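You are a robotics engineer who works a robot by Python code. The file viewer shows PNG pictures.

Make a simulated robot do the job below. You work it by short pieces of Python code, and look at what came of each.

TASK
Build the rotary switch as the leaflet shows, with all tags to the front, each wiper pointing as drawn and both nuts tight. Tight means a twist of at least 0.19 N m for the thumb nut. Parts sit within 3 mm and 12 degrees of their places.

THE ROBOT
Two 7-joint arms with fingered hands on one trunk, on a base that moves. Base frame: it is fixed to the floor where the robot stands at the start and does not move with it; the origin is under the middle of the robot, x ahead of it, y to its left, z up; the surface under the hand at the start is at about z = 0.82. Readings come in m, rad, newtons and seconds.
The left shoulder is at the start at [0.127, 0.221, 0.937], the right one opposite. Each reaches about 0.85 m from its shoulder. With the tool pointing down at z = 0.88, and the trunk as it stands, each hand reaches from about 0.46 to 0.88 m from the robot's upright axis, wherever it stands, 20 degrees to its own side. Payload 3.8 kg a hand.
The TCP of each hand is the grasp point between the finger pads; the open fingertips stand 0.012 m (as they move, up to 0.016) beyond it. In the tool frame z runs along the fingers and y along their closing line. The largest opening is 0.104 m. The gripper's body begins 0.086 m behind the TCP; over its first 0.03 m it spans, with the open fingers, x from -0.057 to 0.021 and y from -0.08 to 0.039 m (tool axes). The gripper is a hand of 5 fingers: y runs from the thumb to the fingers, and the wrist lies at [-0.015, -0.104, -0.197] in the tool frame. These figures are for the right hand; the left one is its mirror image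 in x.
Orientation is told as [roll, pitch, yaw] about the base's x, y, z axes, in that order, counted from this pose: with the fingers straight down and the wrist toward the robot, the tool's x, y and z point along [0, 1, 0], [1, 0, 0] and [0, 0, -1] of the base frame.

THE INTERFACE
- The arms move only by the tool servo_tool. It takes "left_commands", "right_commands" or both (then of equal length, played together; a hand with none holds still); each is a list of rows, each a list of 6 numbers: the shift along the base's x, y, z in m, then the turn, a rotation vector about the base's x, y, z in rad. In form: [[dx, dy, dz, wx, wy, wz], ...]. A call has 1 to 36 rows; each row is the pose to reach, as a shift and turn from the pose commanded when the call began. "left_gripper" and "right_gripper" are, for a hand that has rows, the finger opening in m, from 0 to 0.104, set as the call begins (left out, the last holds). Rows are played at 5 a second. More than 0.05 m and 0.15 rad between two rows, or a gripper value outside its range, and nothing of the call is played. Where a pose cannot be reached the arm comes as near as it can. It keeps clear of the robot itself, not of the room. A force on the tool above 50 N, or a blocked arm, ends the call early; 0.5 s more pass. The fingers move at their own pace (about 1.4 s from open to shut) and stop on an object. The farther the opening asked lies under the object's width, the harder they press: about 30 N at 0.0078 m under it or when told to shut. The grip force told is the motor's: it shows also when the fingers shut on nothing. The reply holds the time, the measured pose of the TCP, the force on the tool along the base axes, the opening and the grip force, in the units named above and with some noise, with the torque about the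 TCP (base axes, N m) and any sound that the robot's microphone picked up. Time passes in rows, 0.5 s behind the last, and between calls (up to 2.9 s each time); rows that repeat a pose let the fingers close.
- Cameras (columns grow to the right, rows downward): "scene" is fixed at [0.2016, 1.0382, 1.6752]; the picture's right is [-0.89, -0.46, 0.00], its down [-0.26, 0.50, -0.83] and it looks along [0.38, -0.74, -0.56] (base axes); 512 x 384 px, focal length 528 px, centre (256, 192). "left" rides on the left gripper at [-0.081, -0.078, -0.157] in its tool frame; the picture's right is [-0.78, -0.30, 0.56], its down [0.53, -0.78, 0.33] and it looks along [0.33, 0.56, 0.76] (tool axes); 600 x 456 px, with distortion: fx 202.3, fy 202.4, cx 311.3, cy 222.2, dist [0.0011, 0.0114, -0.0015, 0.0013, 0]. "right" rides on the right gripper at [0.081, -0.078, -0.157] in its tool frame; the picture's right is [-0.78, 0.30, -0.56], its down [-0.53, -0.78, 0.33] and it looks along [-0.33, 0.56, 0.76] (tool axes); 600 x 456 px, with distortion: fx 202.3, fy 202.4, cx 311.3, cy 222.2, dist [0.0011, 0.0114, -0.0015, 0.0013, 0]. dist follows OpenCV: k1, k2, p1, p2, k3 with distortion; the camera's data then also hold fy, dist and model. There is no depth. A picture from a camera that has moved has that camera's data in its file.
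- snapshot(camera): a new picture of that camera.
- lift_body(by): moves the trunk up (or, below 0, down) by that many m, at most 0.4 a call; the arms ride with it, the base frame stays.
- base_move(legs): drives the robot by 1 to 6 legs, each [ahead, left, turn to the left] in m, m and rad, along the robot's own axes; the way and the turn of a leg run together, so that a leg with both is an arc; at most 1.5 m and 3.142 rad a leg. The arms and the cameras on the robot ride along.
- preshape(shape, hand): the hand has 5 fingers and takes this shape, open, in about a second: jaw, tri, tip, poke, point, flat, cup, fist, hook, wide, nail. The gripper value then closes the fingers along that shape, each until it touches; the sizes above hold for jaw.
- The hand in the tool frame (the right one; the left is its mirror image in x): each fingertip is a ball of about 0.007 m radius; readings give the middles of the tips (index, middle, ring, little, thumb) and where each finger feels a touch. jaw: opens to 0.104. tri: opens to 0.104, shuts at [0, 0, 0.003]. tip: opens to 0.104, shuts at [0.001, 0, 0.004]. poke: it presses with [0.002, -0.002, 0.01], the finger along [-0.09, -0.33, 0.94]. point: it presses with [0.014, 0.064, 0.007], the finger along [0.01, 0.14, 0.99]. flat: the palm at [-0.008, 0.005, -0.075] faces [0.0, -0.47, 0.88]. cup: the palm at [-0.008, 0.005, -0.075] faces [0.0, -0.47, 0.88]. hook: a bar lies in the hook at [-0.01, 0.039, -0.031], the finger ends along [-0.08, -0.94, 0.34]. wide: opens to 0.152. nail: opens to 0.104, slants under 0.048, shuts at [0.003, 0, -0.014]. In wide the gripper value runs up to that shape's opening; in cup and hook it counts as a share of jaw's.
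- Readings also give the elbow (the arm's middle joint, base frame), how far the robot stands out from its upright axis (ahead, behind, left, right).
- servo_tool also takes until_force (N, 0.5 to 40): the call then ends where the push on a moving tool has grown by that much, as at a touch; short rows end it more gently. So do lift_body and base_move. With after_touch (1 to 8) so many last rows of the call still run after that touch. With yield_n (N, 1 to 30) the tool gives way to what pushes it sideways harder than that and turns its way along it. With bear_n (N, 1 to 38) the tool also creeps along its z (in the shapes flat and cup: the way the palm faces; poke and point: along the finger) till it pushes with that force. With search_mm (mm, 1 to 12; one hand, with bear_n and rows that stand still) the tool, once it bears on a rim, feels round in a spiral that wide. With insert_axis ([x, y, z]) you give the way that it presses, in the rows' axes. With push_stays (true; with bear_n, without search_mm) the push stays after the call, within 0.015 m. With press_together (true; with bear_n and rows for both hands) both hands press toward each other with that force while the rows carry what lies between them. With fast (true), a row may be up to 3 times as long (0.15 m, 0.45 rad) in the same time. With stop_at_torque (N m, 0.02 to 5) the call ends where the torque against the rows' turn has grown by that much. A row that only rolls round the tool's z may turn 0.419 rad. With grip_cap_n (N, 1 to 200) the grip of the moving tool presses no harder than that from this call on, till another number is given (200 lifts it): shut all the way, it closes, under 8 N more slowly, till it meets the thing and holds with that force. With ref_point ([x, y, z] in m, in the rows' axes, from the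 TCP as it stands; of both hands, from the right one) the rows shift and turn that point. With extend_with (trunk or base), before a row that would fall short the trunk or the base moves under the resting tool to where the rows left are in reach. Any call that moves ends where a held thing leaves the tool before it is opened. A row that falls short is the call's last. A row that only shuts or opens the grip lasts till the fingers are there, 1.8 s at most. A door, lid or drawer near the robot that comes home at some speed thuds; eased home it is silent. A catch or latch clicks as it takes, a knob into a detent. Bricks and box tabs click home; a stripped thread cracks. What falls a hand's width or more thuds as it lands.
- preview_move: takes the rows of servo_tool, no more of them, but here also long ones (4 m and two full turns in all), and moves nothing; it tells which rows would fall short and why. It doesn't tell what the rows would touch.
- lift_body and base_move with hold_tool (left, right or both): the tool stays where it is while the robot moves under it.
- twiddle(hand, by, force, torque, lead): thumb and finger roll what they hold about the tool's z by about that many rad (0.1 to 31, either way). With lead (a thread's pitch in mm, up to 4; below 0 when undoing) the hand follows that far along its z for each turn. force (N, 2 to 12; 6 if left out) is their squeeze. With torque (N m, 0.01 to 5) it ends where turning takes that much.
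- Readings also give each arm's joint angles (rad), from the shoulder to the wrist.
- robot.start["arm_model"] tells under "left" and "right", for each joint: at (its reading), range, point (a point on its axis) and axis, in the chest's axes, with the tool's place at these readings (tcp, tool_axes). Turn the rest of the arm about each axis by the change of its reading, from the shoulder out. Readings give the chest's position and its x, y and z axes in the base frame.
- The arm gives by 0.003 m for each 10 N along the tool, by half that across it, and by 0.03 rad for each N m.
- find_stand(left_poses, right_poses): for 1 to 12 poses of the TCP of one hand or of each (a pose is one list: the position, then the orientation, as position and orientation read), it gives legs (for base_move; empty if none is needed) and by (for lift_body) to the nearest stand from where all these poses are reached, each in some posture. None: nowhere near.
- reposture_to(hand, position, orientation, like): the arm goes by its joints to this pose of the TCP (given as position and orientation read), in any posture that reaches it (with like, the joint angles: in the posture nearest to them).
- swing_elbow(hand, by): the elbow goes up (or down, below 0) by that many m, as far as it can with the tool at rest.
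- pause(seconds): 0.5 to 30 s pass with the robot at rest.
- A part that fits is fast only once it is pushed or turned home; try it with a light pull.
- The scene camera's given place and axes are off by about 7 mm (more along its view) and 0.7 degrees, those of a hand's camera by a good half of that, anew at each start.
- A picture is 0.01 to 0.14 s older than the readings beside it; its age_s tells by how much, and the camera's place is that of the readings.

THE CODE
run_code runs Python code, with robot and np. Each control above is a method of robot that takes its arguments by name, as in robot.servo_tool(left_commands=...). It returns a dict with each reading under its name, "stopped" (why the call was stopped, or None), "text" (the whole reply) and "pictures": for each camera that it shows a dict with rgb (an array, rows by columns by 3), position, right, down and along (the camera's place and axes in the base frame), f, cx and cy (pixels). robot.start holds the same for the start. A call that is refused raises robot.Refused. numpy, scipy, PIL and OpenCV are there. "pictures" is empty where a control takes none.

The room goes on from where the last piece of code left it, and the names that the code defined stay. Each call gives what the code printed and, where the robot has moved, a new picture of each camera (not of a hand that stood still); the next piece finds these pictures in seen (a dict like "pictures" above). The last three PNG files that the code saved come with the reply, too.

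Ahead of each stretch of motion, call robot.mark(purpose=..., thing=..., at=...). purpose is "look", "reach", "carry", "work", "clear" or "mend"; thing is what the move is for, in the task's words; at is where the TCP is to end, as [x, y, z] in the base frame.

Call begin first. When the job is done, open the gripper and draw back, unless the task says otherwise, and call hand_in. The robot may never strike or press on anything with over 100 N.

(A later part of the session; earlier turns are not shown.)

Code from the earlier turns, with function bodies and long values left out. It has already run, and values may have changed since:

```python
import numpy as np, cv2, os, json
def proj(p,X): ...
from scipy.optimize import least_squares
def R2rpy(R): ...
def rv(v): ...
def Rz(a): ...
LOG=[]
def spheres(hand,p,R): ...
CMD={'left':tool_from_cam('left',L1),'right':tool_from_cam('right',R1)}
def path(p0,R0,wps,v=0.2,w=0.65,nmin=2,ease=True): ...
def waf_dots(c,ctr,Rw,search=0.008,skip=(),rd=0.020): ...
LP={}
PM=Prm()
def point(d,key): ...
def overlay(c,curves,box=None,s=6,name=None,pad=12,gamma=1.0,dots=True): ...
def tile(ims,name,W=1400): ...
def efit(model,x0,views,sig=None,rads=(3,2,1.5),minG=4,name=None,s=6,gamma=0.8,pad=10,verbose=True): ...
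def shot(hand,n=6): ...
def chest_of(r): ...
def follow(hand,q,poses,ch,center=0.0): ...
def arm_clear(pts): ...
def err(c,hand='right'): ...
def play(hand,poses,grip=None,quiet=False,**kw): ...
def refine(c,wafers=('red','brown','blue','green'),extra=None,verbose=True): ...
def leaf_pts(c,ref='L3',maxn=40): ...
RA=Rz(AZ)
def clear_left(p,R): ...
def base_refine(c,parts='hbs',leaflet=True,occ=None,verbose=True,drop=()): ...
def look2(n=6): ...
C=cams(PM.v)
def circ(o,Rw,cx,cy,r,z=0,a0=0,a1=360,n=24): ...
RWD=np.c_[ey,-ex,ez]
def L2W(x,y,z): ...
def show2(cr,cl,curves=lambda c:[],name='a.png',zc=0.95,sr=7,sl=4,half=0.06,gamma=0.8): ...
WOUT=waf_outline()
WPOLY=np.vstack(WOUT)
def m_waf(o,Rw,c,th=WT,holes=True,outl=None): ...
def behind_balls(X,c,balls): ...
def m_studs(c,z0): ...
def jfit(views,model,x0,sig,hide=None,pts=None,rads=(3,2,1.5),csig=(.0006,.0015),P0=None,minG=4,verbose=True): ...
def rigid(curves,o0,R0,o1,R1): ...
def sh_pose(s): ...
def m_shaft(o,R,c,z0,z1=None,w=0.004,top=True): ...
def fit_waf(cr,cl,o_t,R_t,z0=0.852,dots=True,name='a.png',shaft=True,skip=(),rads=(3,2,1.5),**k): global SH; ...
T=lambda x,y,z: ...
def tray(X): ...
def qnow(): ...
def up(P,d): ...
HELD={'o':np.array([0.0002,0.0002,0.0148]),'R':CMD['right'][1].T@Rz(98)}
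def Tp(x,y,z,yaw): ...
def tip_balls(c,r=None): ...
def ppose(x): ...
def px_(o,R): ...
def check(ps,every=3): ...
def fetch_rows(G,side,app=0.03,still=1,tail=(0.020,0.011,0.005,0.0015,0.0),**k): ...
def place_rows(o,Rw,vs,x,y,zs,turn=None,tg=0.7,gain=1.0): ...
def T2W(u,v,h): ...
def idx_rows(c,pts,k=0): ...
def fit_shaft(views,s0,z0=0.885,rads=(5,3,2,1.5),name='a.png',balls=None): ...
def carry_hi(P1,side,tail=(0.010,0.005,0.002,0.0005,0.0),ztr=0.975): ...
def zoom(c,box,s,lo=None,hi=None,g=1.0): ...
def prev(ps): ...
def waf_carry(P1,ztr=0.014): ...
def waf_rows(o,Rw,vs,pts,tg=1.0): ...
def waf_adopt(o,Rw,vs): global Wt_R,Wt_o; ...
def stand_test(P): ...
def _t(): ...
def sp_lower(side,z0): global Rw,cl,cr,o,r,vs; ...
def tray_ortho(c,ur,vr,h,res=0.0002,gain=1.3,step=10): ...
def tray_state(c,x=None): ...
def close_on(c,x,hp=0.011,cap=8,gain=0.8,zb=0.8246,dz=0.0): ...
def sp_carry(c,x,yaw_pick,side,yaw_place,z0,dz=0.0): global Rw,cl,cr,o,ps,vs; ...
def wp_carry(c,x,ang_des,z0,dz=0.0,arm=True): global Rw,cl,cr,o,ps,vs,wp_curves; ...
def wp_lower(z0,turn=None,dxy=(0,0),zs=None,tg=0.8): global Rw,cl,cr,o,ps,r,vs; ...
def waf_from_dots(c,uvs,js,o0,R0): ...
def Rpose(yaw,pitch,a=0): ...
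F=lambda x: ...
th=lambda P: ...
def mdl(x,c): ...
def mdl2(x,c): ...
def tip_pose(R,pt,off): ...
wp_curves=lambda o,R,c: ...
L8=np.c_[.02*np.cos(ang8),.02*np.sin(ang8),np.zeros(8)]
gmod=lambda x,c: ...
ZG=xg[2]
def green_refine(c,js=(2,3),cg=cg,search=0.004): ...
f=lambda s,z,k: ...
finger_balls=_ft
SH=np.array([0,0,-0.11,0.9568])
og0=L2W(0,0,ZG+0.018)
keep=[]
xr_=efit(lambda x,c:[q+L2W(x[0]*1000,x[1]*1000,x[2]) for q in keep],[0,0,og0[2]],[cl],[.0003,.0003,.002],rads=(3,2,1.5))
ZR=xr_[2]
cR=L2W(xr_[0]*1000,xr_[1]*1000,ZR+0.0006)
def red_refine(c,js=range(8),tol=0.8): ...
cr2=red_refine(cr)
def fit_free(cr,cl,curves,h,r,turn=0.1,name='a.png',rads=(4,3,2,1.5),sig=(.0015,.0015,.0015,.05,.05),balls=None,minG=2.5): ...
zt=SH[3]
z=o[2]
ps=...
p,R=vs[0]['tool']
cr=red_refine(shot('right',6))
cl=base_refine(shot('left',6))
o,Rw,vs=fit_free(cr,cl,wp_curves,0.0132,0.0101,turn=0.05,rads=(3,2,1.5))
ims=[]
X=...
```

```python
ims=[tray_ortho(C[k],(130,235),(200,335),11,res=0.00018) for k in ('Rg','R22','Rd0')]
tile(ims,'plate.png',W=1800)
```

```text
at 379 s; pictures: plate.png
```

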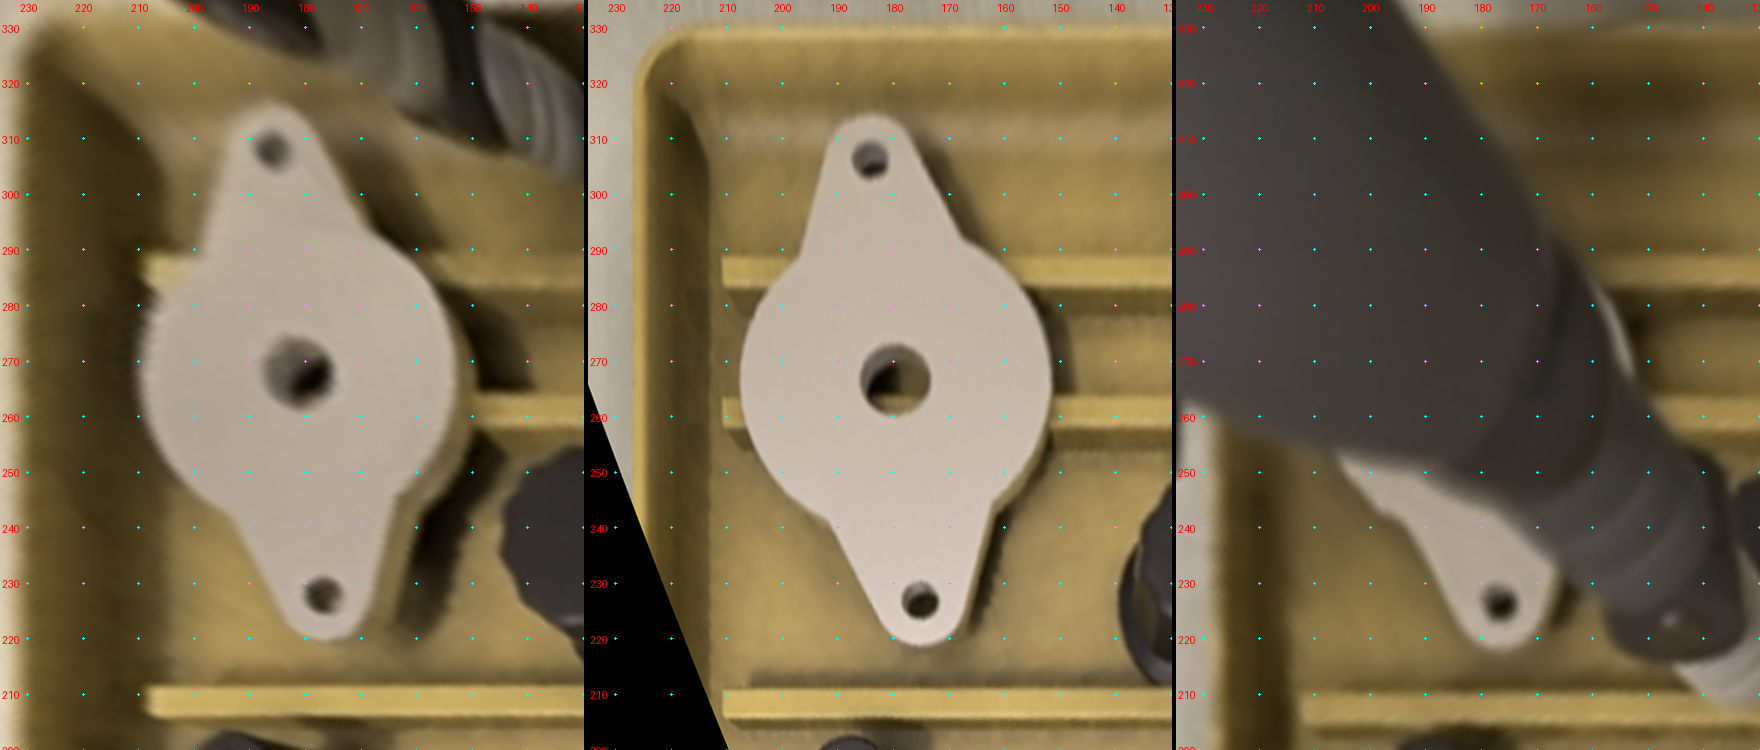

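```python
print([ (w_.shape,(w_[0]*1000).round(1),(w_[-1]*1000).round(1)) for w_ in WOUT], WPOLY.shape)
def arc2(cx,r,a0,a1,n): a=np.radians(np.linspace(a0,a1,n)); return np.c_[cx+r*np.cos(a),r*np.sin(a)]
def ln2(a,b,n): return np.linspace(a,b,n)
Tg=np.array([0.04+0.008*np.cos(np.radians(69.8)),0.008*np.sin(np.radians(69.8))]); J=np.array([0.02405,0.0144]); Jm=J+(Tg-J)*0.1; Tm=J+(Tg-J)*0.9
half=[np.vstack([ln2(Jm*[1,-1],Tm*[1,-1],6),arc2(0.04,0.008,-69.8,69.8,9),ln2(Tm,Jm,6)]),arc2(0,0.028,35,145,16)]
PLOUT=half+[-q for q in half]; WOUT_W=WOUT
def plm(x,c,xr): 
    ps_=lambda x:(np.array(x[:3]),rv([0,0,x[3]]))
    return rigid(m_waf(*ps_(xr),c,outl=PLOUT),*ps_(xr),*ps_(x))
ims=[]
for k in ('R22','Rg'):
    x=np.r_[T2W(180,267,0)[:2],0.8361,np.radians(14.4)]
    for rad in (4,2.5,1.5):
        xr=x.copy(); x=efit(lambda x,c:plm(x,c,xr),np.r_[xr[:2],0.8361,xr[3]],[C[k]],[.003,.003,.001,.1],rads=(rad,),verbose=False)
    print(k,(x[:3]*1000).round(1),np.degrees(x[3]).round(1),tray(x)); ims.append(overlay(C[k],plm(x,C[k],x),s=7,gamma=0.8))
    if k=='R22': XP=x.copy()
tile(ims,'a.png',W=1900)
```

```text
[((9, 2), array([43. , -7.4]), array([43. ,  7.4])), ((6, 2), array([41. ,  8.2]), array([25.4, 14.2])), ((16, 2), array([22.7, 16.5]), array([-22.7,  16.5])), ((6, 2), array([-25.4,  14.2]), array([-41. ,   8.2])), ((9, 2), array([-43. ,   7.4]), array([-43. ,  -7.4])), ((6, 2), array([-41. ,  -8.2]), array([-25.4, -14.2])), ((16, 2), array([-22.7, -16.5]), array([ 22.7, -16.5])), ((6, 2), array([ 25.4, -14.2]), array([41. , -8.2]))] (74, 2)
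R22 [946.1  -4.9 837.4] 14.7 [180.1125 267.1891]
Rg [948.5  -0.8 835.9] 13.5 [183.868  270.0903]
at 379 s; pictures: a.png
```

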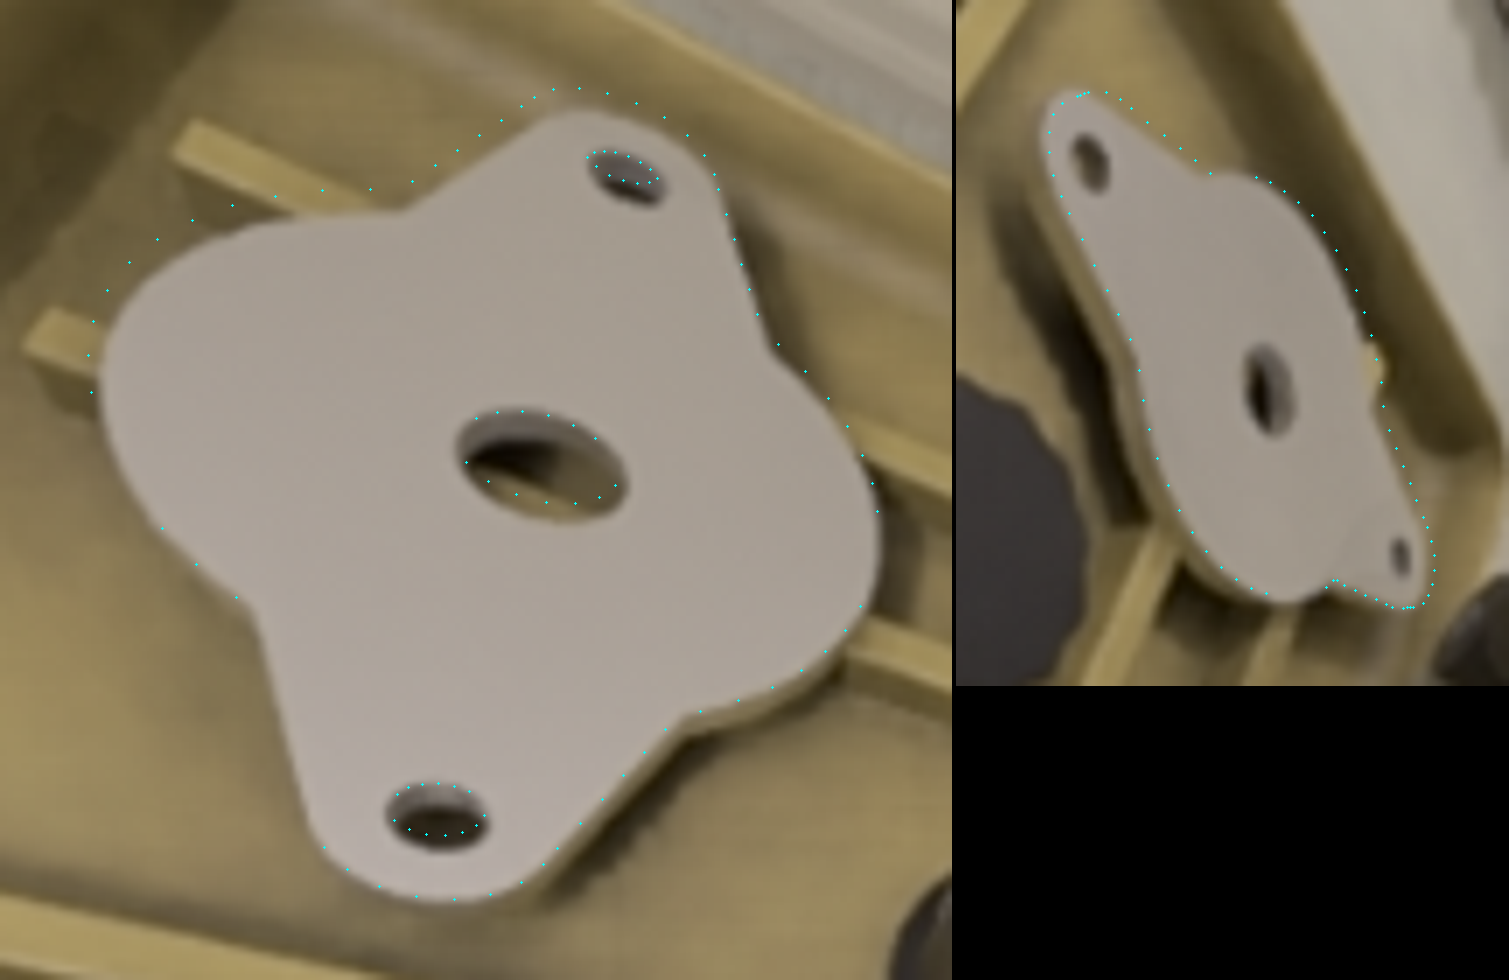

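```python
def pl_top(o,Rw,holes=True):
    out=[o+np.c_[q,np.zeros(len(q))]@Rw.T for q in WOUT]
    if holes: out+=[circ(o,Rw,cx,0,r,0,0,330,12) for cx,r in ((0,.0063),(.04,.00335),(-.04,.00335))]
    return out
ims=[]
for k in ('R22','Rg'):
    x=efit(lambda x,c:pl_top(np.array(x[:3]),rv([0,0,x[3]])),np.r_[T2W(179.5,266.5,0)[:2],0.8361,np.radians(14.4)],[C[k]],[.003,.003,.0015,.1],rads=(2.5,1.5,1.2),name=ims,s=7)
    print(k,np.degrees(x[3]).round(1),tray(x))
    if k=='R22': XP=x.copy()
for th in (0.003,0.004): ims.append(overlay(C['Rg'],m_waf(x[:3],rv([0,0,x[3]]),C['Rg'],th=th),s=7,gamma=0.8))
tile(ims,'a.png',W=2000)
```

```text
[945.6  -5.3 835.4 250.3] +- [0.1 0.  0.1 0.9] rms 0.13
R22 14.3 [179.734  266.6373]
[945.8  -5.1 836.6 253.2] +- [0.1 0.2 0.2 2.1] rms 0.18
Rg 14.5 [179.8775 266.8816]
at 379 s; pictures: a.png
```

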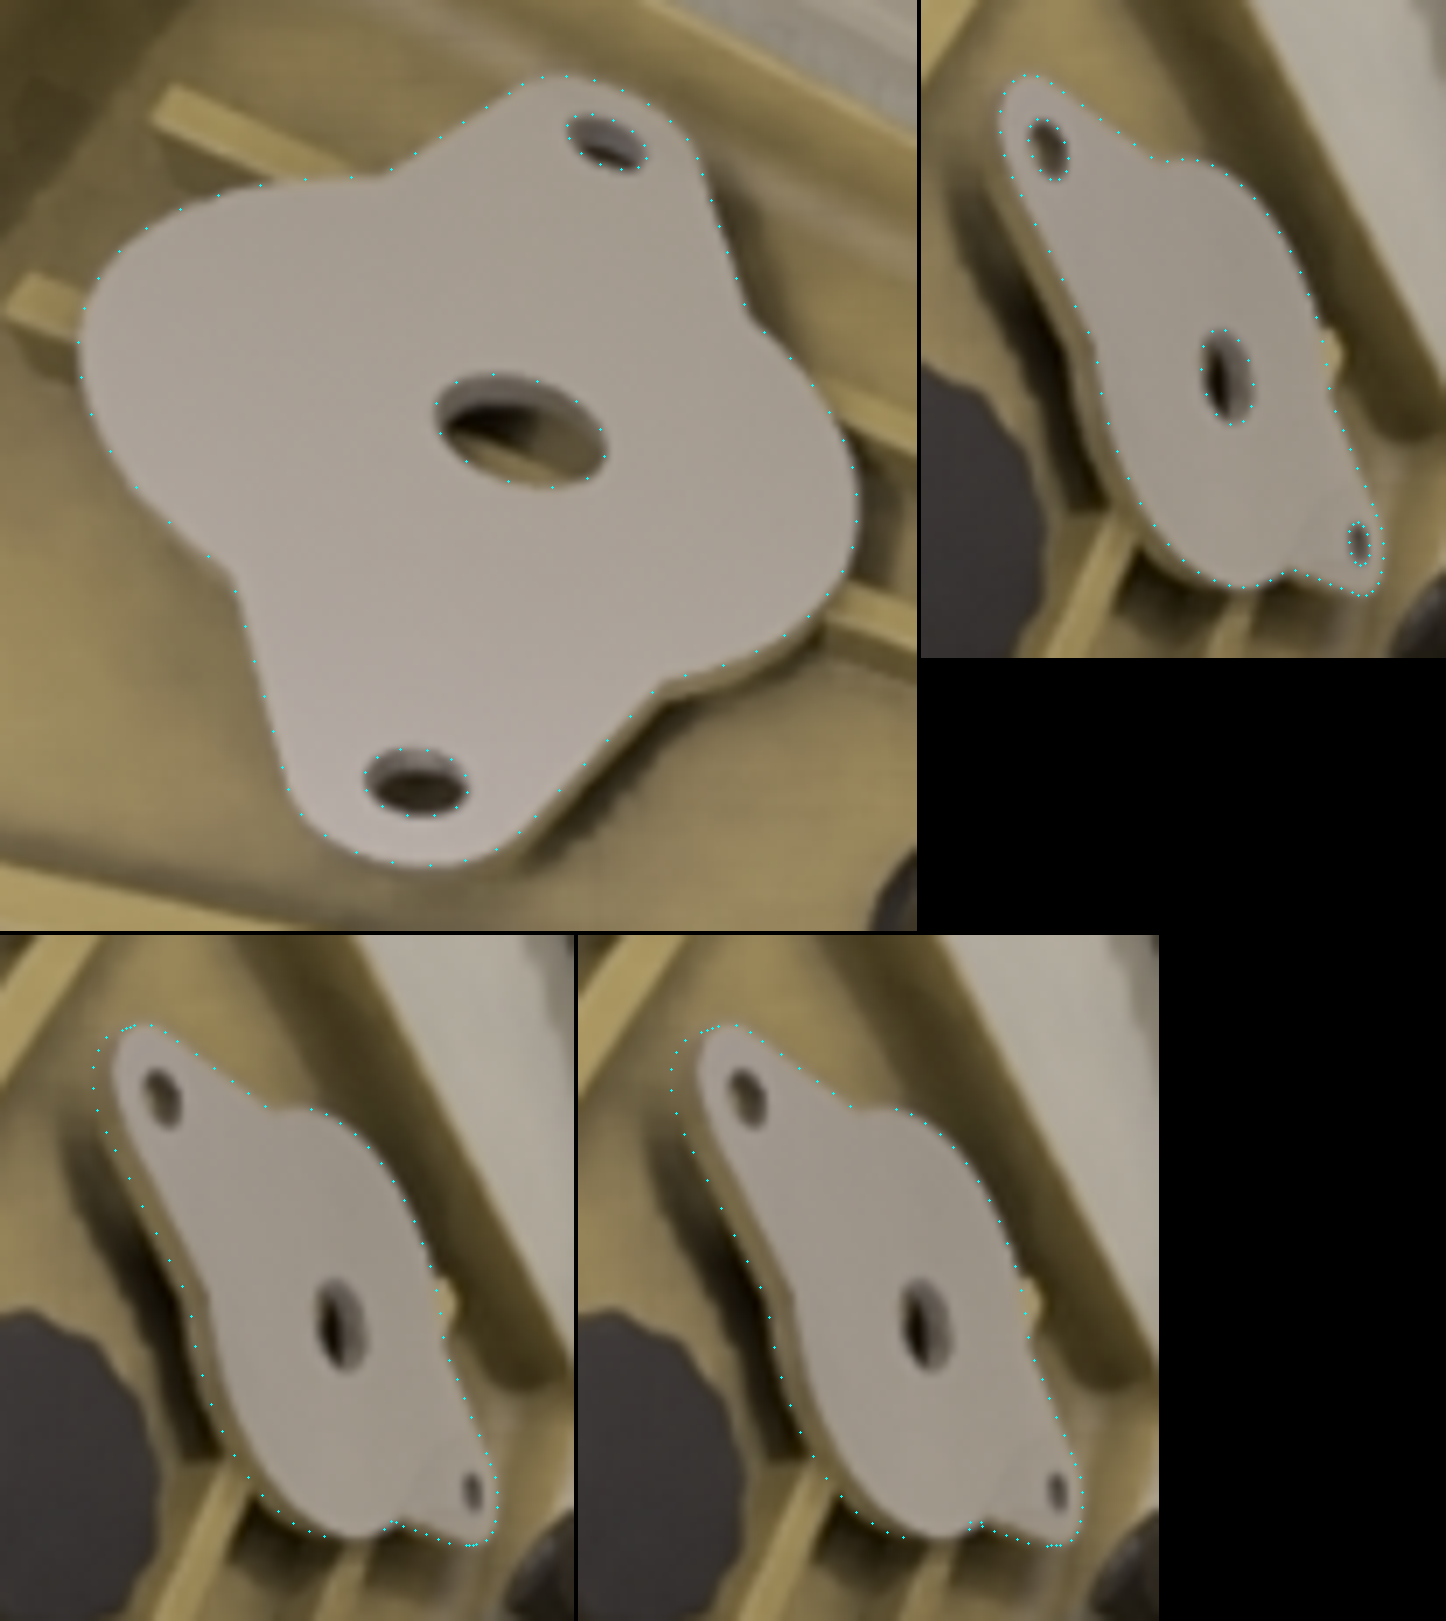

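```python
P=CMD['right']; pv=vs[0]['tool'][0]; ctr=o+(P[0]-pv)
Pt=[(ctr+Rz(a)@(P[0]-ctr)+[0,0,dz],Rz(a)@P[1]) for a,dz in ((1.8,-0.0015),(3.3,-0.003))]
XP=np.array([0.9457,-0.0052,0.8357,np.radians(14.4)]); yp=14.4-35.7
Rp=Rpose(yp,-0.8); GP=(np.r_[XP[:2],XP[2]-0.0015]+Rp[:,1]*0.003-Rp@np.array([0,-0.001,0.0035]),Rp)
sv=CMD['right']; CMD['right']=Pt[-1]; ps=fetch_rows(up(GP,0.014),0,app=0.02,tail=(0.011,0.005,0.0015,0.0)); CMD['right']=sv
check(ps+[GP]); print(min(clear_left(*k) for k in ps), min(np.linalg.norm(spheres('right',*k)[0][:,None]-X[None],axis=2).min() for k in ps) if np.ndim(X)==2 else '')
```

```text
rows 20 min clear 0.085 min margin 0.26 max err 0.0000 end q [ 2.31  0.33 -1.77  1.04  1.23 -1.42  1.28] elbow [ 0.61 -0.21  1.01]
every row is in reach
0.05
at 379 s; pictures: scene
```

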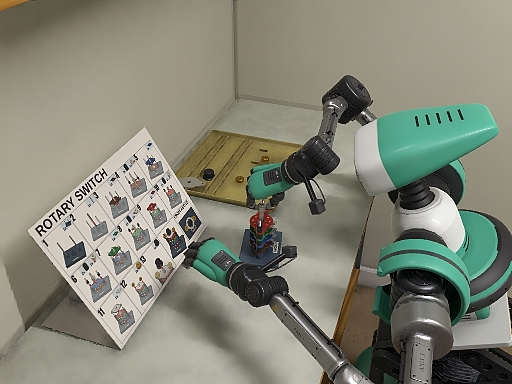

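```python
XL=np.array([point(PM.v,k) for k in LP]); m0=XL.mean(0); nL=np.linalg.svd(XL-m0)[2][2]
def on_leaf(c,uv):
    s=least_squares(lambda X:np.r_[proj(c,X)-uv,(X-m0)@nL*1000],m0*[1,0.45,0.95]); return s.x
E=[on_leaf(C['Rd'],np.array(q,float)) for q in ((301,151),(450,109),(599,68))]; print(np.round(E,3), on_leaf(C['Rr'],np.array([247,142.])).round(3))
e_=(E[2]-E[0])/np.linalg.norm(E[2]-E[0]); EDGE=np.array([E[0]+e_*s for s in np.arange(0,0.27,0.005)]); print(EDGE[[0,-1]])
def clear_leaf(p,R):
    S,rr=spheres('right',p,R); return (np.linalg.norm(S[:,None]-EDGE[None],axis=2)-rr[:,None]).min().round(3)
print([clear_leaf(*k) for k in ps+[GP]])
```

```text
[[0.803 0.132 0.829]
 [0.884 0.146 0.972]
 [0.926 0.146 1.043]] [0.802 0.133 0.828]
[[0.8033 0.132  0.8294]
 [0.9346 0.1471 1.0591]]
[np.float64(0.156), np.float64(0.163), np.float64(0.152), np.float64(0.132), np.float64(0.118), np.float64(0.102), np.float64(0.079), np.float64(0.057), np.float64(0.053), np.float64(0.069), np.float64(0.077), np.float64(0.056), np.float64(0.027), np.float64(0.017), np.float64(0.018), np.float64(0.017), np.float64(0.016), np.float64(0.016), np.float64(0.016), np.float64(0.015)]
at 379 s; pictures: none, as the robot has not moved
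```

```python
Rp=Rpose(yp,-0.8,7); GP=(np.r_[XP[:2],XP[2]-0.0015]+Rp[:,1]*0.003-Rp@np.array([0,-0.001,0.0035]),Rp)
sv=CMD['right']; CMD['right']=Pt[-1]; ps=fetch_rows(up(GP,0.014),0,app=0.02,tail=(0.011,0.005,0.0015,0.0)); CMD['right']=sv
check(ps+[GP]); mc=min(clear_leaf(*k) for k in ps+[GP]); print(mc)
if mc>0.024:
    robot.mark(purpose='carry',thing='wiper',at=Pt[-1][0].round(4).tolist())
    r=play('right',Pt,until_force=3)
    ps=fetch_rows(up(GP,0.014),0,app=0.02,tail=(0.011,0.005,0.0015,0.0))
    robot.mark(purpose='reach',thing='top plate',at=GP[0].round(4).tolist())
    r=play('right',ps,grip=0.063)
    c=shot('right',8); err(c); ims=[]; balls=finger_balls(c)
    def plv(x,c,balls,xr):
        out=[]
        for q0,q in zip(pl_top(np.array(xr[:3]),rv([0,0,xr[3]])),pl_top(np.array(x[:3]),rv([0,0,x[3]]))):
            h=behind_balls(q0,c,balls)
            if (~h).sum()>=2: out.append(q[~h])
        return out
    x=efit(lambda x,c:plv(x,c,balls,XP),XP,[c],[.003,.003,.001,.05],rads=(3,2,1.5,1.2),name=ims,s=9,pad=20); tray_state(c,x)
    cl=base_refine(shot('left',6)); ims.append(zoom(cl,(430,100,600,330),4)); tile(ims,'a.png',W=1900)
```

```text
rows 20 min clear 0.084 min margin 0.27 max err 0.0001 end q [ 2.29  0.43 -1.73  1.17  1.21 -1.35  1.37] elbow [ 0.61 -0.24  1.  ]
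every row is in reach
0.034
t 379.3 p [633.9 154.7 955. ] cmd [633.5 155.2 956.7] F [0.6, -0.3, 0.6] T [-0.02, 0.0, -0.01] w 0.0155 g 3.6 elb [ 0.56 -0.16  1.11]
    idx [-0.2 14.2  4.5] thumb [  0.2 -16.2   3.2] touch [[-0.001, 0.0101, 0.0046], None, None, None, [-0.001, -0.0108, 0.0047]]
t 384.6 p [948.6  -7.4 852.8] cmd [949.2  -7.  851.7] F [-0.1, 0.3, -0.3] T [-0.03, 0.0, 0.03] w 0.0649 g 0.0 elb [ 0.61 -0.24  1.01]
    idx [ 0.3 38.9  3.7] thumb [  0.4 -39.8   2.7] touch None
pose err mm [-0.7  1.3  2.8] deg [-0.29  0.05  0.29]
[945.2  -4.1 836.5 249.2] +- [0.2 0.2 0.4 3.6] rms 0.19
idx [160.7 304. ] h 27.0; thumb [198.8 235. ] h 26.9; part [181.  266.4]
refine n 29 [ 1.2 -0.5  0.8  0.1 -0.1 -1.3] rms 0.07
at 385 s; pictures: scene, right, a.png
```

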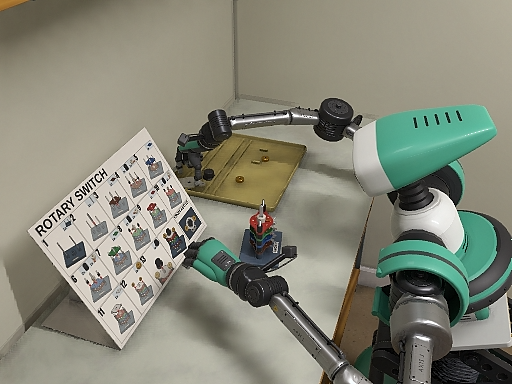

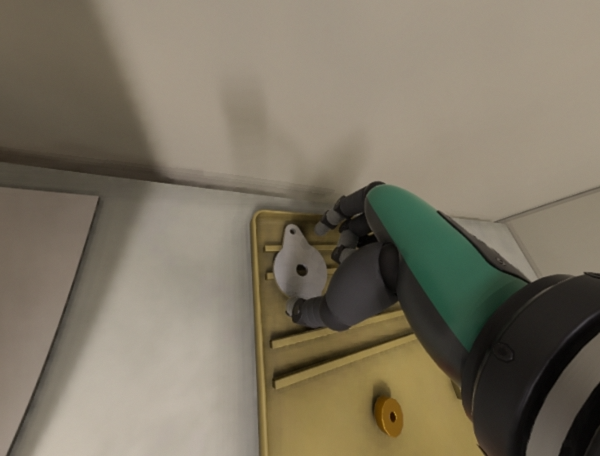

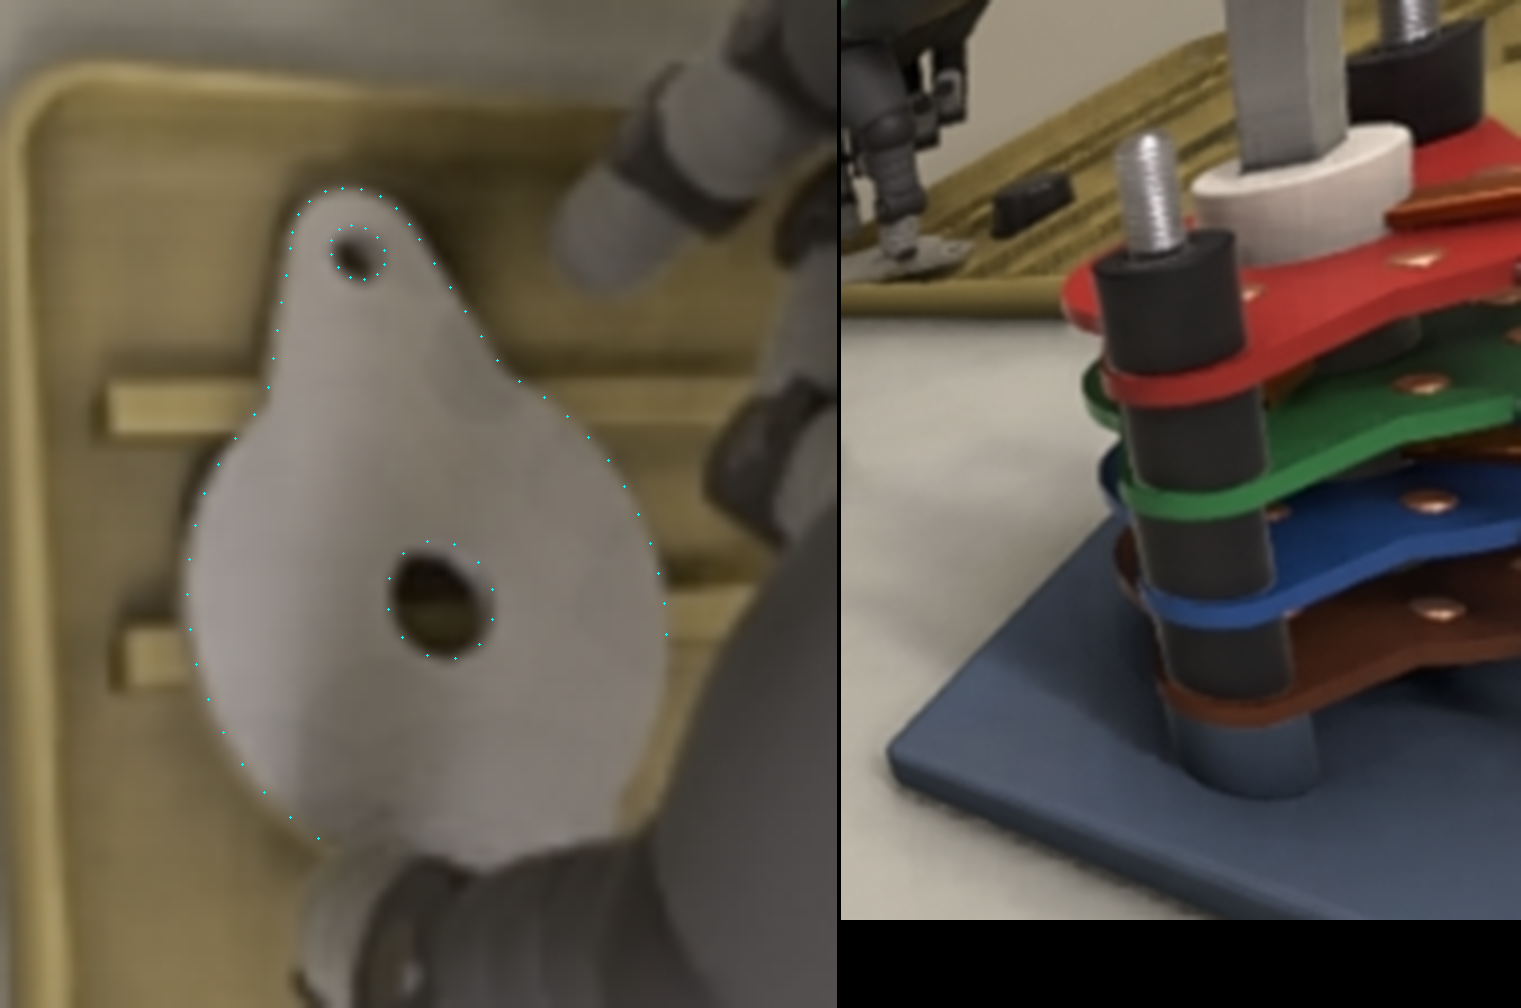

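```python
C['Rp']=c; P=CMD['right']; ps=[up(P,-d) for d in (0.003,0.007,0.011,0.0135,0.0148,0.0152)]
r=play('right',ps,until_force=2.0)
c=shot('right',8); err(c); balls=finger_balls(c)
x=efit(lambda x_,c:plv(x_,c,balls,x),np.r_[x[:2],0.8361,x[3]],[c],[.003,.003,.001,.05],rads=(3,2,1.5,1.2),name='a.png',s=9,pad=20); tray_state(c,x)
p,R=c['tool']; print('plate top in tool',(R.T@(x[:3]-p)*1000).round(1))
```

```text
t 386.3 p [949.1  -6.6 836.9] cmd [949.2  -7.  836.5] F [-1.2, 0.1, 0.7] T [-0.02, 0.0, 0.01] w 0.0649 g 0.1 elb [ 0.61 -0.24  1.  ]
    idx [ 0.3 38.9  3.7] thumb [  0.4 -39.8   2.7] touch None
pose err mm [1.2 2.2 2.2] deg [-0.18  0.07  0.3 ]
[944.6  -4.3 835.  228.4] +- [0.3 0.2 0.5 4.9] rms 0.22
idx [161.4 305.9] h 11.2; thumb [199.4 237. ] h 11.1; part [180.9 265.8]
plate top in tool [-2.1 -5.7  3.4]
at 386 s; pictures: scene, right, a.png
```

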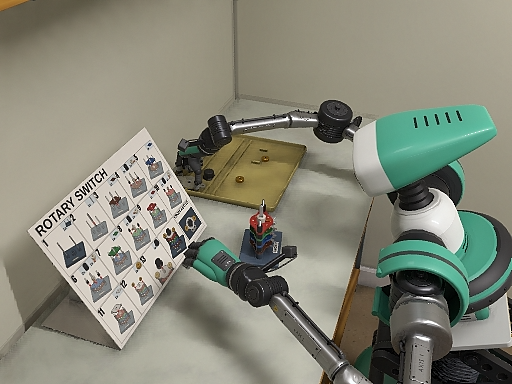

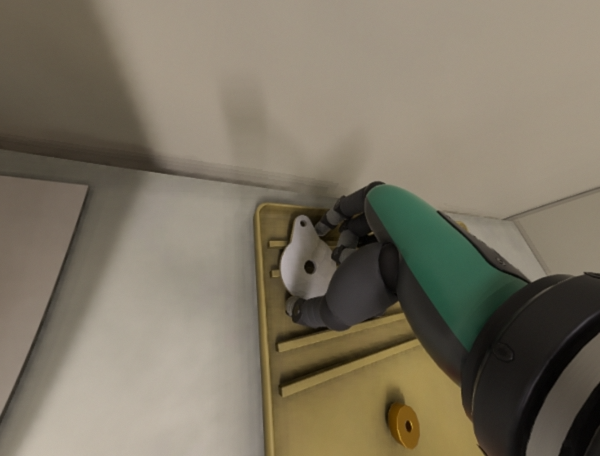

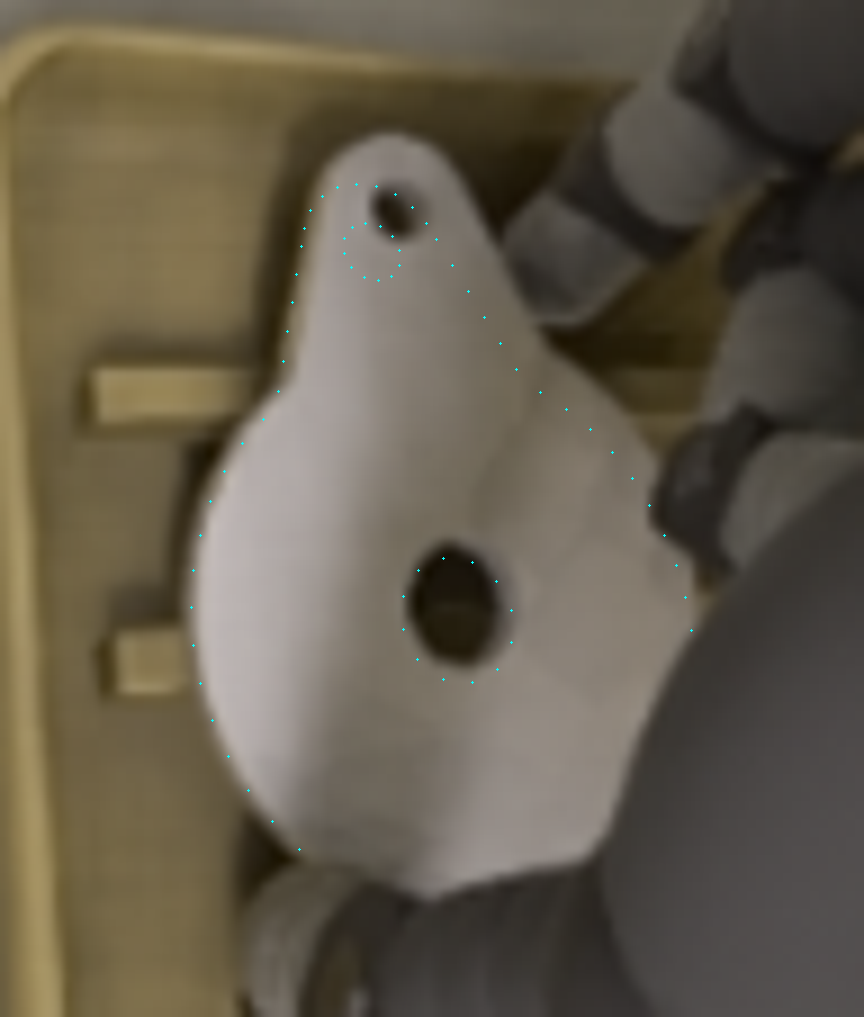

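```python
def pl6(x): return np.array(x[:3]),rv([0,0,x[3]])@rv([x[4],x[5],0])
def plv6(x,c,balls,xr):
    out=[]
    for q0,q in zip(pl_top(*pl6(xr)),pl_top(*pl6(x))):
        h=behind_balls(q0,c,balls)
        if (~h).sum()>=2: out.append(q[~h])
    return out
ims=[]
for x0 in (np.r_[T2W(180,268,0)[:2],0.838,np.radians(14),0,np.radians(-8)],np.r_[T2W(179,269.5,0)[:2],0.8361,np.radians(11),0,0]):
    x6=efit(lambda x_,c:plv6(x_,c,balls,x0),x0,[c],[.003,.003,.002,.1,.1,.2],rads=(4,3,2,1.5,1.2),name=ims,s=8,pad=20); print(np.degrees(x6[3:]).round(1),tray(x6))
tile(ims,'a.png',W=1900)
```

```text
[ 945.5   -3.1  838.6  244.3  -25.9 -170. ] +- [ 0.3  0.3  0.8  7.3 11.3 13.2] rms 0.23
[14.  -1.5 -9.7] [181.9433 266.8617]
[ 945.6   -3.3  838.2  243.4  -29.6 -172.6] +- [ 0.3  0.3  0.7  7.3 11.3 13.3] rms 0.23
[13.9 -1.7 -9.9] [181.7809 266.9662]
at 386 s; pictures: a.png
```

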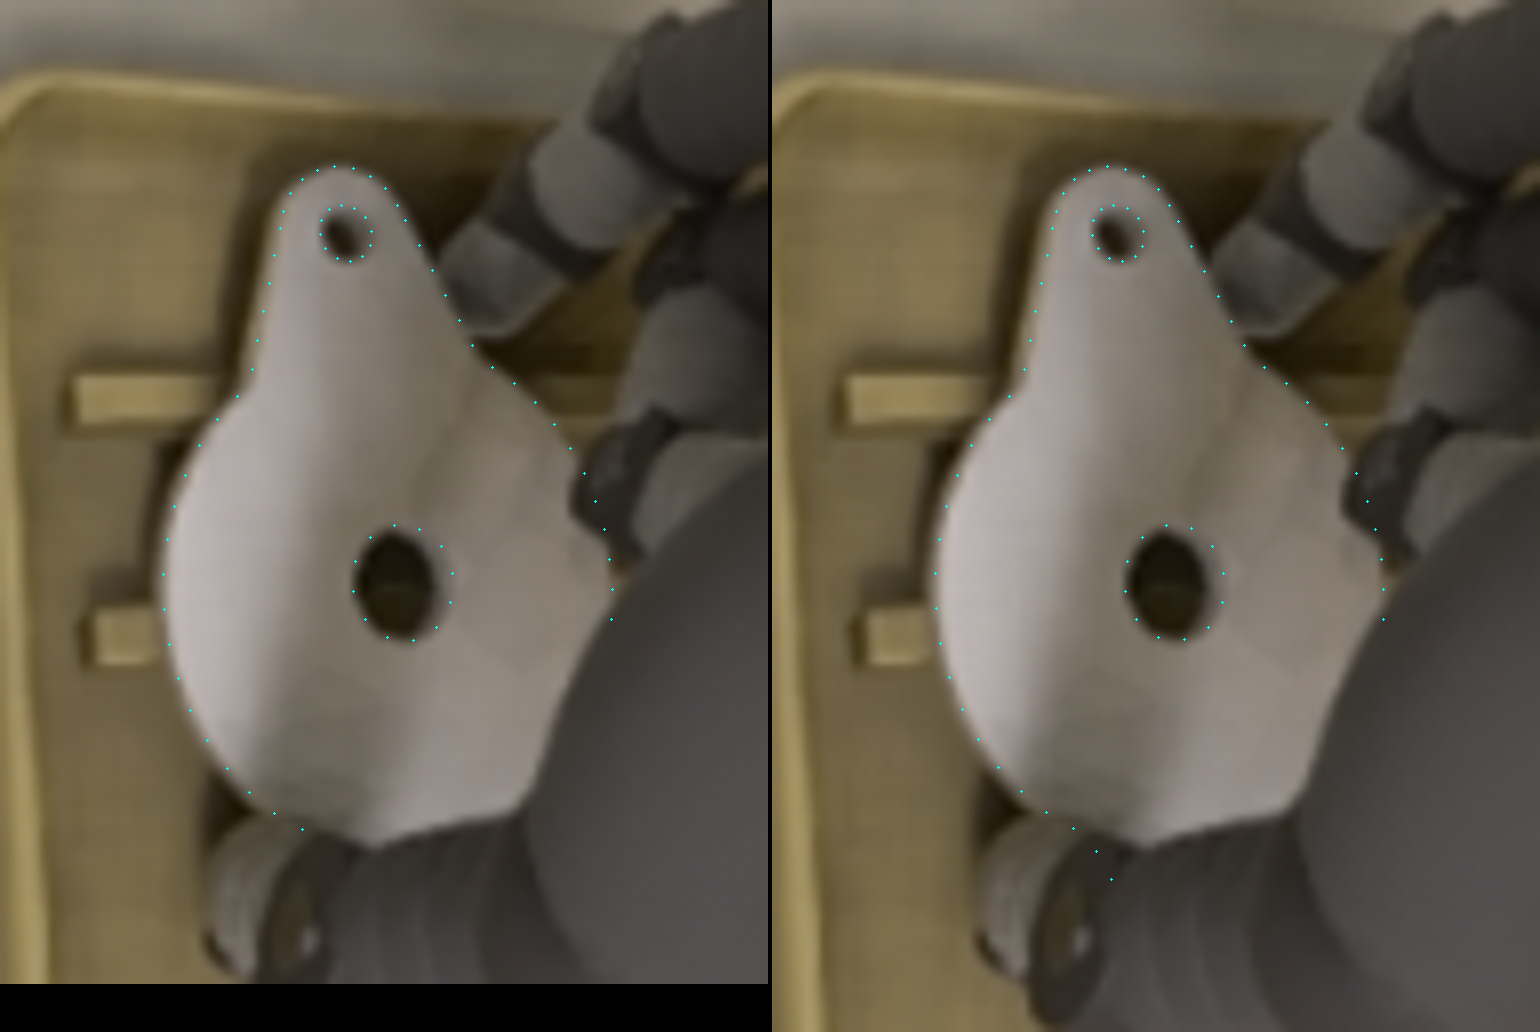

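```python
P=CMD['right']; d=-P[1][:,1]*0.0036; d[2]=0
robot.mark(purpose='mend',thing='top plate',at=(P[0]+d).round(4).tolist())
r=play('right',[(P[0]+d*0.5+[0,0,0.0003],P[1]),(P[0]+d*0.9,P[1]),(P[0]+d+[0,0,-0.0004],P[1])],until_force=2.5)
c=shot('right',8); err(c); balls=finger_balls(c)
x0=np.r_[T2W(181.5,266.7,0)[:2],0.8365,np.radians(14),0,0]
x6=efit(lambda x_,c:plv6(x_,c,balls,x0),x0,[c],[.003,.003,.0015,.1,.05,.1],rads=(4,3,2,1.5,1.2),name='a.png',s=8,pad=20); print(np.degrees(x6[3:]).round(1)); tray_state(c,x6)
p,R=c['tool']; print('plate top in tool',(R.T@(x6[:3]-p)*1000).round(1))
```

```text
t 387.4 p [946.   -5.  836.8] cmd [945.9  -5.7 836.1] F [0.5, -0.5, 0.0] T [-0.01, 0.02, 0.03] w 0.0644 g 0.0 elb [ 0.61 -0.25  1.  ]
    idx [ 0.3 38.9  3.7] thumb [  0.4 -38.9   3.4] touch [None, None, None, None, [-0.0064, -0.0421, 0.0119]]
pose err mm [0.2 0.7 0.9] deg [-0.15 -0.02  0.32]
[944.7  -3.9 836.4 250.8  -8.   16.6] +- [ 0.3  0.3  0.8  6.  10.   9.6] rms 0.22
[14.4 -0.5  1. ]
idx [161.8 301.6] h 9.6; thumb [199.4 233.5] h 8.7; part [181.2 266. ]
plate top in tool [ 0.5 -1.7  0.7]
at 387 s; pictures: scene, a.png
```

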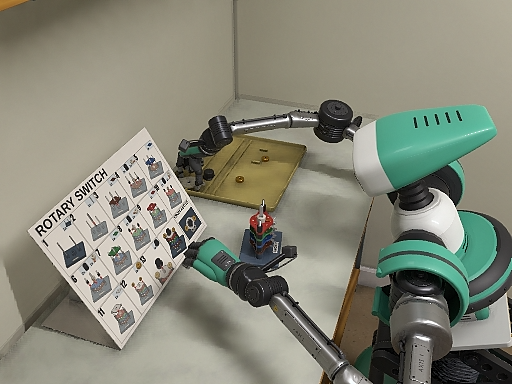

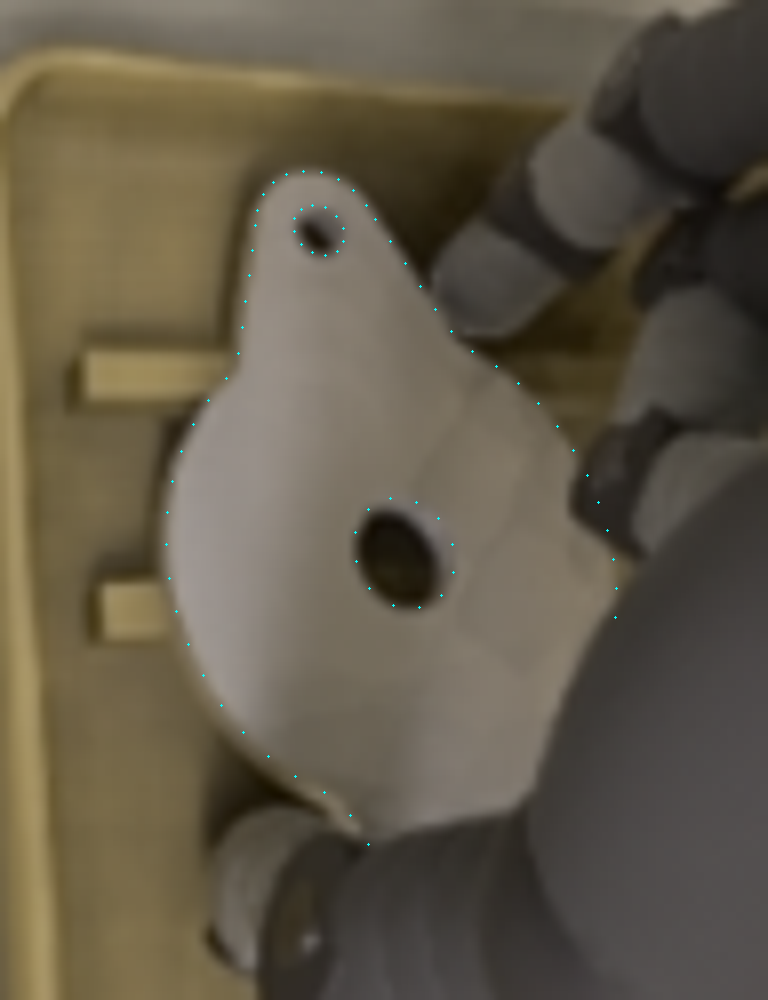

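```python
P=up(CMD['right'],0.0005)
robot.mark(purpose='reach',thing='top plate',at=P[0].round(4).tolist())
r=play('right',[P,P,P],grip=0.043,grip_cap_n=8)
c=shot('right',8); err(c); balls=finger_balls(c); x0=x6.copy()
x6=efit(lambda x_,c:plv6(x_,c,balls,x0),x0,[c],[.003,.003,.0015,.1,.1,.1],rads=(4,3,2,1.5,1.2),name='a.png',s=8,pad=20); print(np.degrees(x6[3:]).round(1)); tray_state(c,x6)
p,R=c['tool']; print('plate top in tool',(R.T@(x6[:3]-p)*1000).round(1))
```

```text
t 388.9 p [945.5  -5.3 837.1] cmd [945.9  -5.7 836.6] F [0.45, 0.24, -0.25] T [-0.03, -0.01, -0.01] w 0.0495 g 7.7 elb [ 0.61 -0.25  1.  ]
    idx [ 0.2 32.2  3.7] thumb [ -0.2 -31.    3.1] touch [[-0.0004, 0.0291, 0.0038], None, None, None, [-0.0002, -0.0267, 0.0031]]
pose err mm [-0.3  0.4  0.8] deg [-0.15 -0.    0.33]
[947.6  -5.3 836.2 296.8   1.9  -5.2] +- [ 0.3  0.4  0.9  6.9 10.1 11.1] rms 0.22
[17.   0.1 -0.3]
idx [164.7 295.1] h 9.9; thumb [194.8 239.6] h 9.5; part [179.5 268.6]
plate top in tool [0.7 1.8 1.3]
at 389 s; pictures: scene, right, a.png
```

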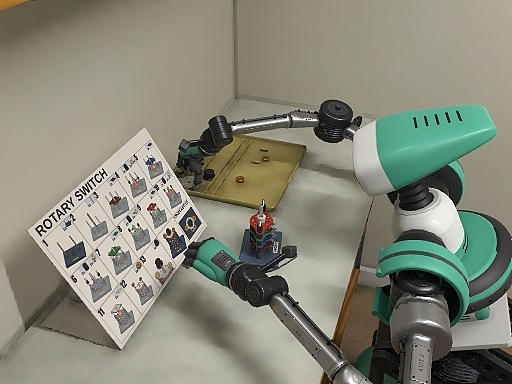

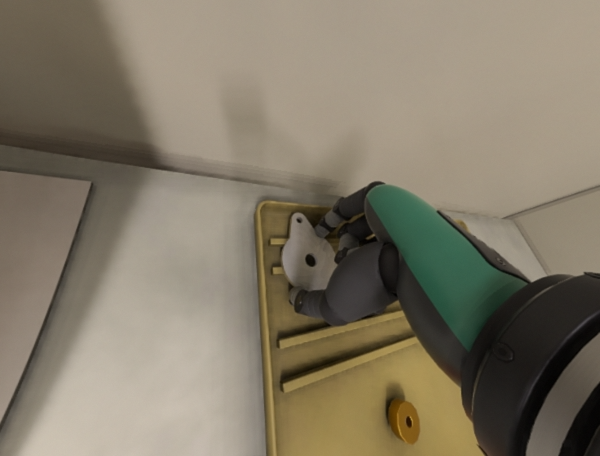

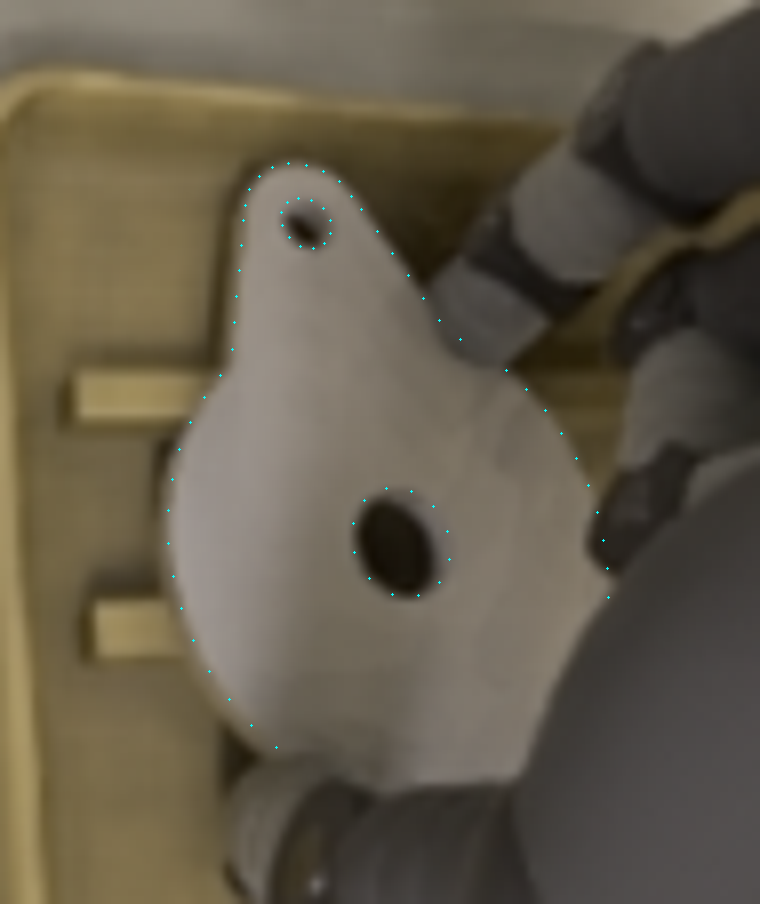

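```python
Wt_o=np.array([0.0004,0.0012,0.0017]); Wt_R=CMD['right'][1].T@rv([0,0,np.radians(16.7)])
P1=T(0,0,0.9645); print(P1[0],np.degrees(R2rpy(P1[1])))
sv=CMD['right']; CMD['right']=up(sv,0.028); wps,tail=waf_carry(P1); CMD['right']=sv
ps=path(*sv,[up(sv,0.008),up(sv,0.028)]+wps,v=0.2,w=0.65)+tail; ps=[up(sv,0.0015)]+ps; t=prev(ps+[up(ps[-1],-0.03)])
o_=follow('right',qnow(),ps,chest_of(LOG[-1])); cl_=min(arm_clear(k[2]) for k in o_); lf=min(clear_leaf(*k) for k in ps); print(t,'clear',round(cl_,3),len(ps),'left',min(clear_left(*k) for k in ps),'leaf',lf)
if 'every row' in t and cl_>0.04 and lf>0.02:
    robot.mark(purpose='carry',thing='top plate',at=P1[0].round(4).tolist())
    r=play('right',ps); cr,cl=look2(); err(cr); SH=np.array([0,0,-0.11,0.9568]); o,Rw,vs=fit_waf(cr,cl,Wt_o,Wt_R,z0=0.929,shaft=False,dots=False)
```

```text
[0.6366 0.1493 0.9661] [ 7.     -0.8    72.5753]
every row is in reach clear 0.083 21 left 0.097 leaf 0.033
t 393.4 p [636.7 149.7 966.8] cmd [636.1 150.3 966.1] F [-0.5, -0.9, -0.4] T [-0.01, 0.03, 0.01] w 0.0493 g 7.9 elb [ 0.6  -0.26  1.03]
    idx [ 0.2 32.2  3.7] thumb [ -0.2 -31.    3.1] touch [[-0.0003, 0.0294, 0.0043], None, None, None, [-0.0004, -0.0258, 0.0025]]
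refine n 17 [ 1.4 -0.5 -1.  -1.   1.3 -2.5] rms 0.1
refine n 29 [ 1.1 -0.6  1.   0.2 -0.3 -1.3] rms 0.06
pose err mm [ 1.  -0.9  0.9] deg [-0.14 -0.26 -0.08]
x [   0.    -0.1  965.2  -11.7  -13.7   -6.6    0.     0.  -110.   956.8] +- [0.3 0.2 0.1 1.9 5.4 4.1 0.  0.  0.  0. ] cam [[-0.4, -0.6, -0.3, -0.1, -0.5, 0.1], [-0.2, 0.3, 0.1, 0.6, 0.6, -1.0]]
wafer mm [  0.   -0.1 965.2] tilt/turn deg [-0.7 -0.8 -0.4] shaft top [0. 0.] turn -6.3 z 0.9568
  ear 1 [  0.3  39.9 961.7]
  ear -1 [ -0.2 -40.1 962.6]
at 393 s; pictures: scene, right, a.png
```

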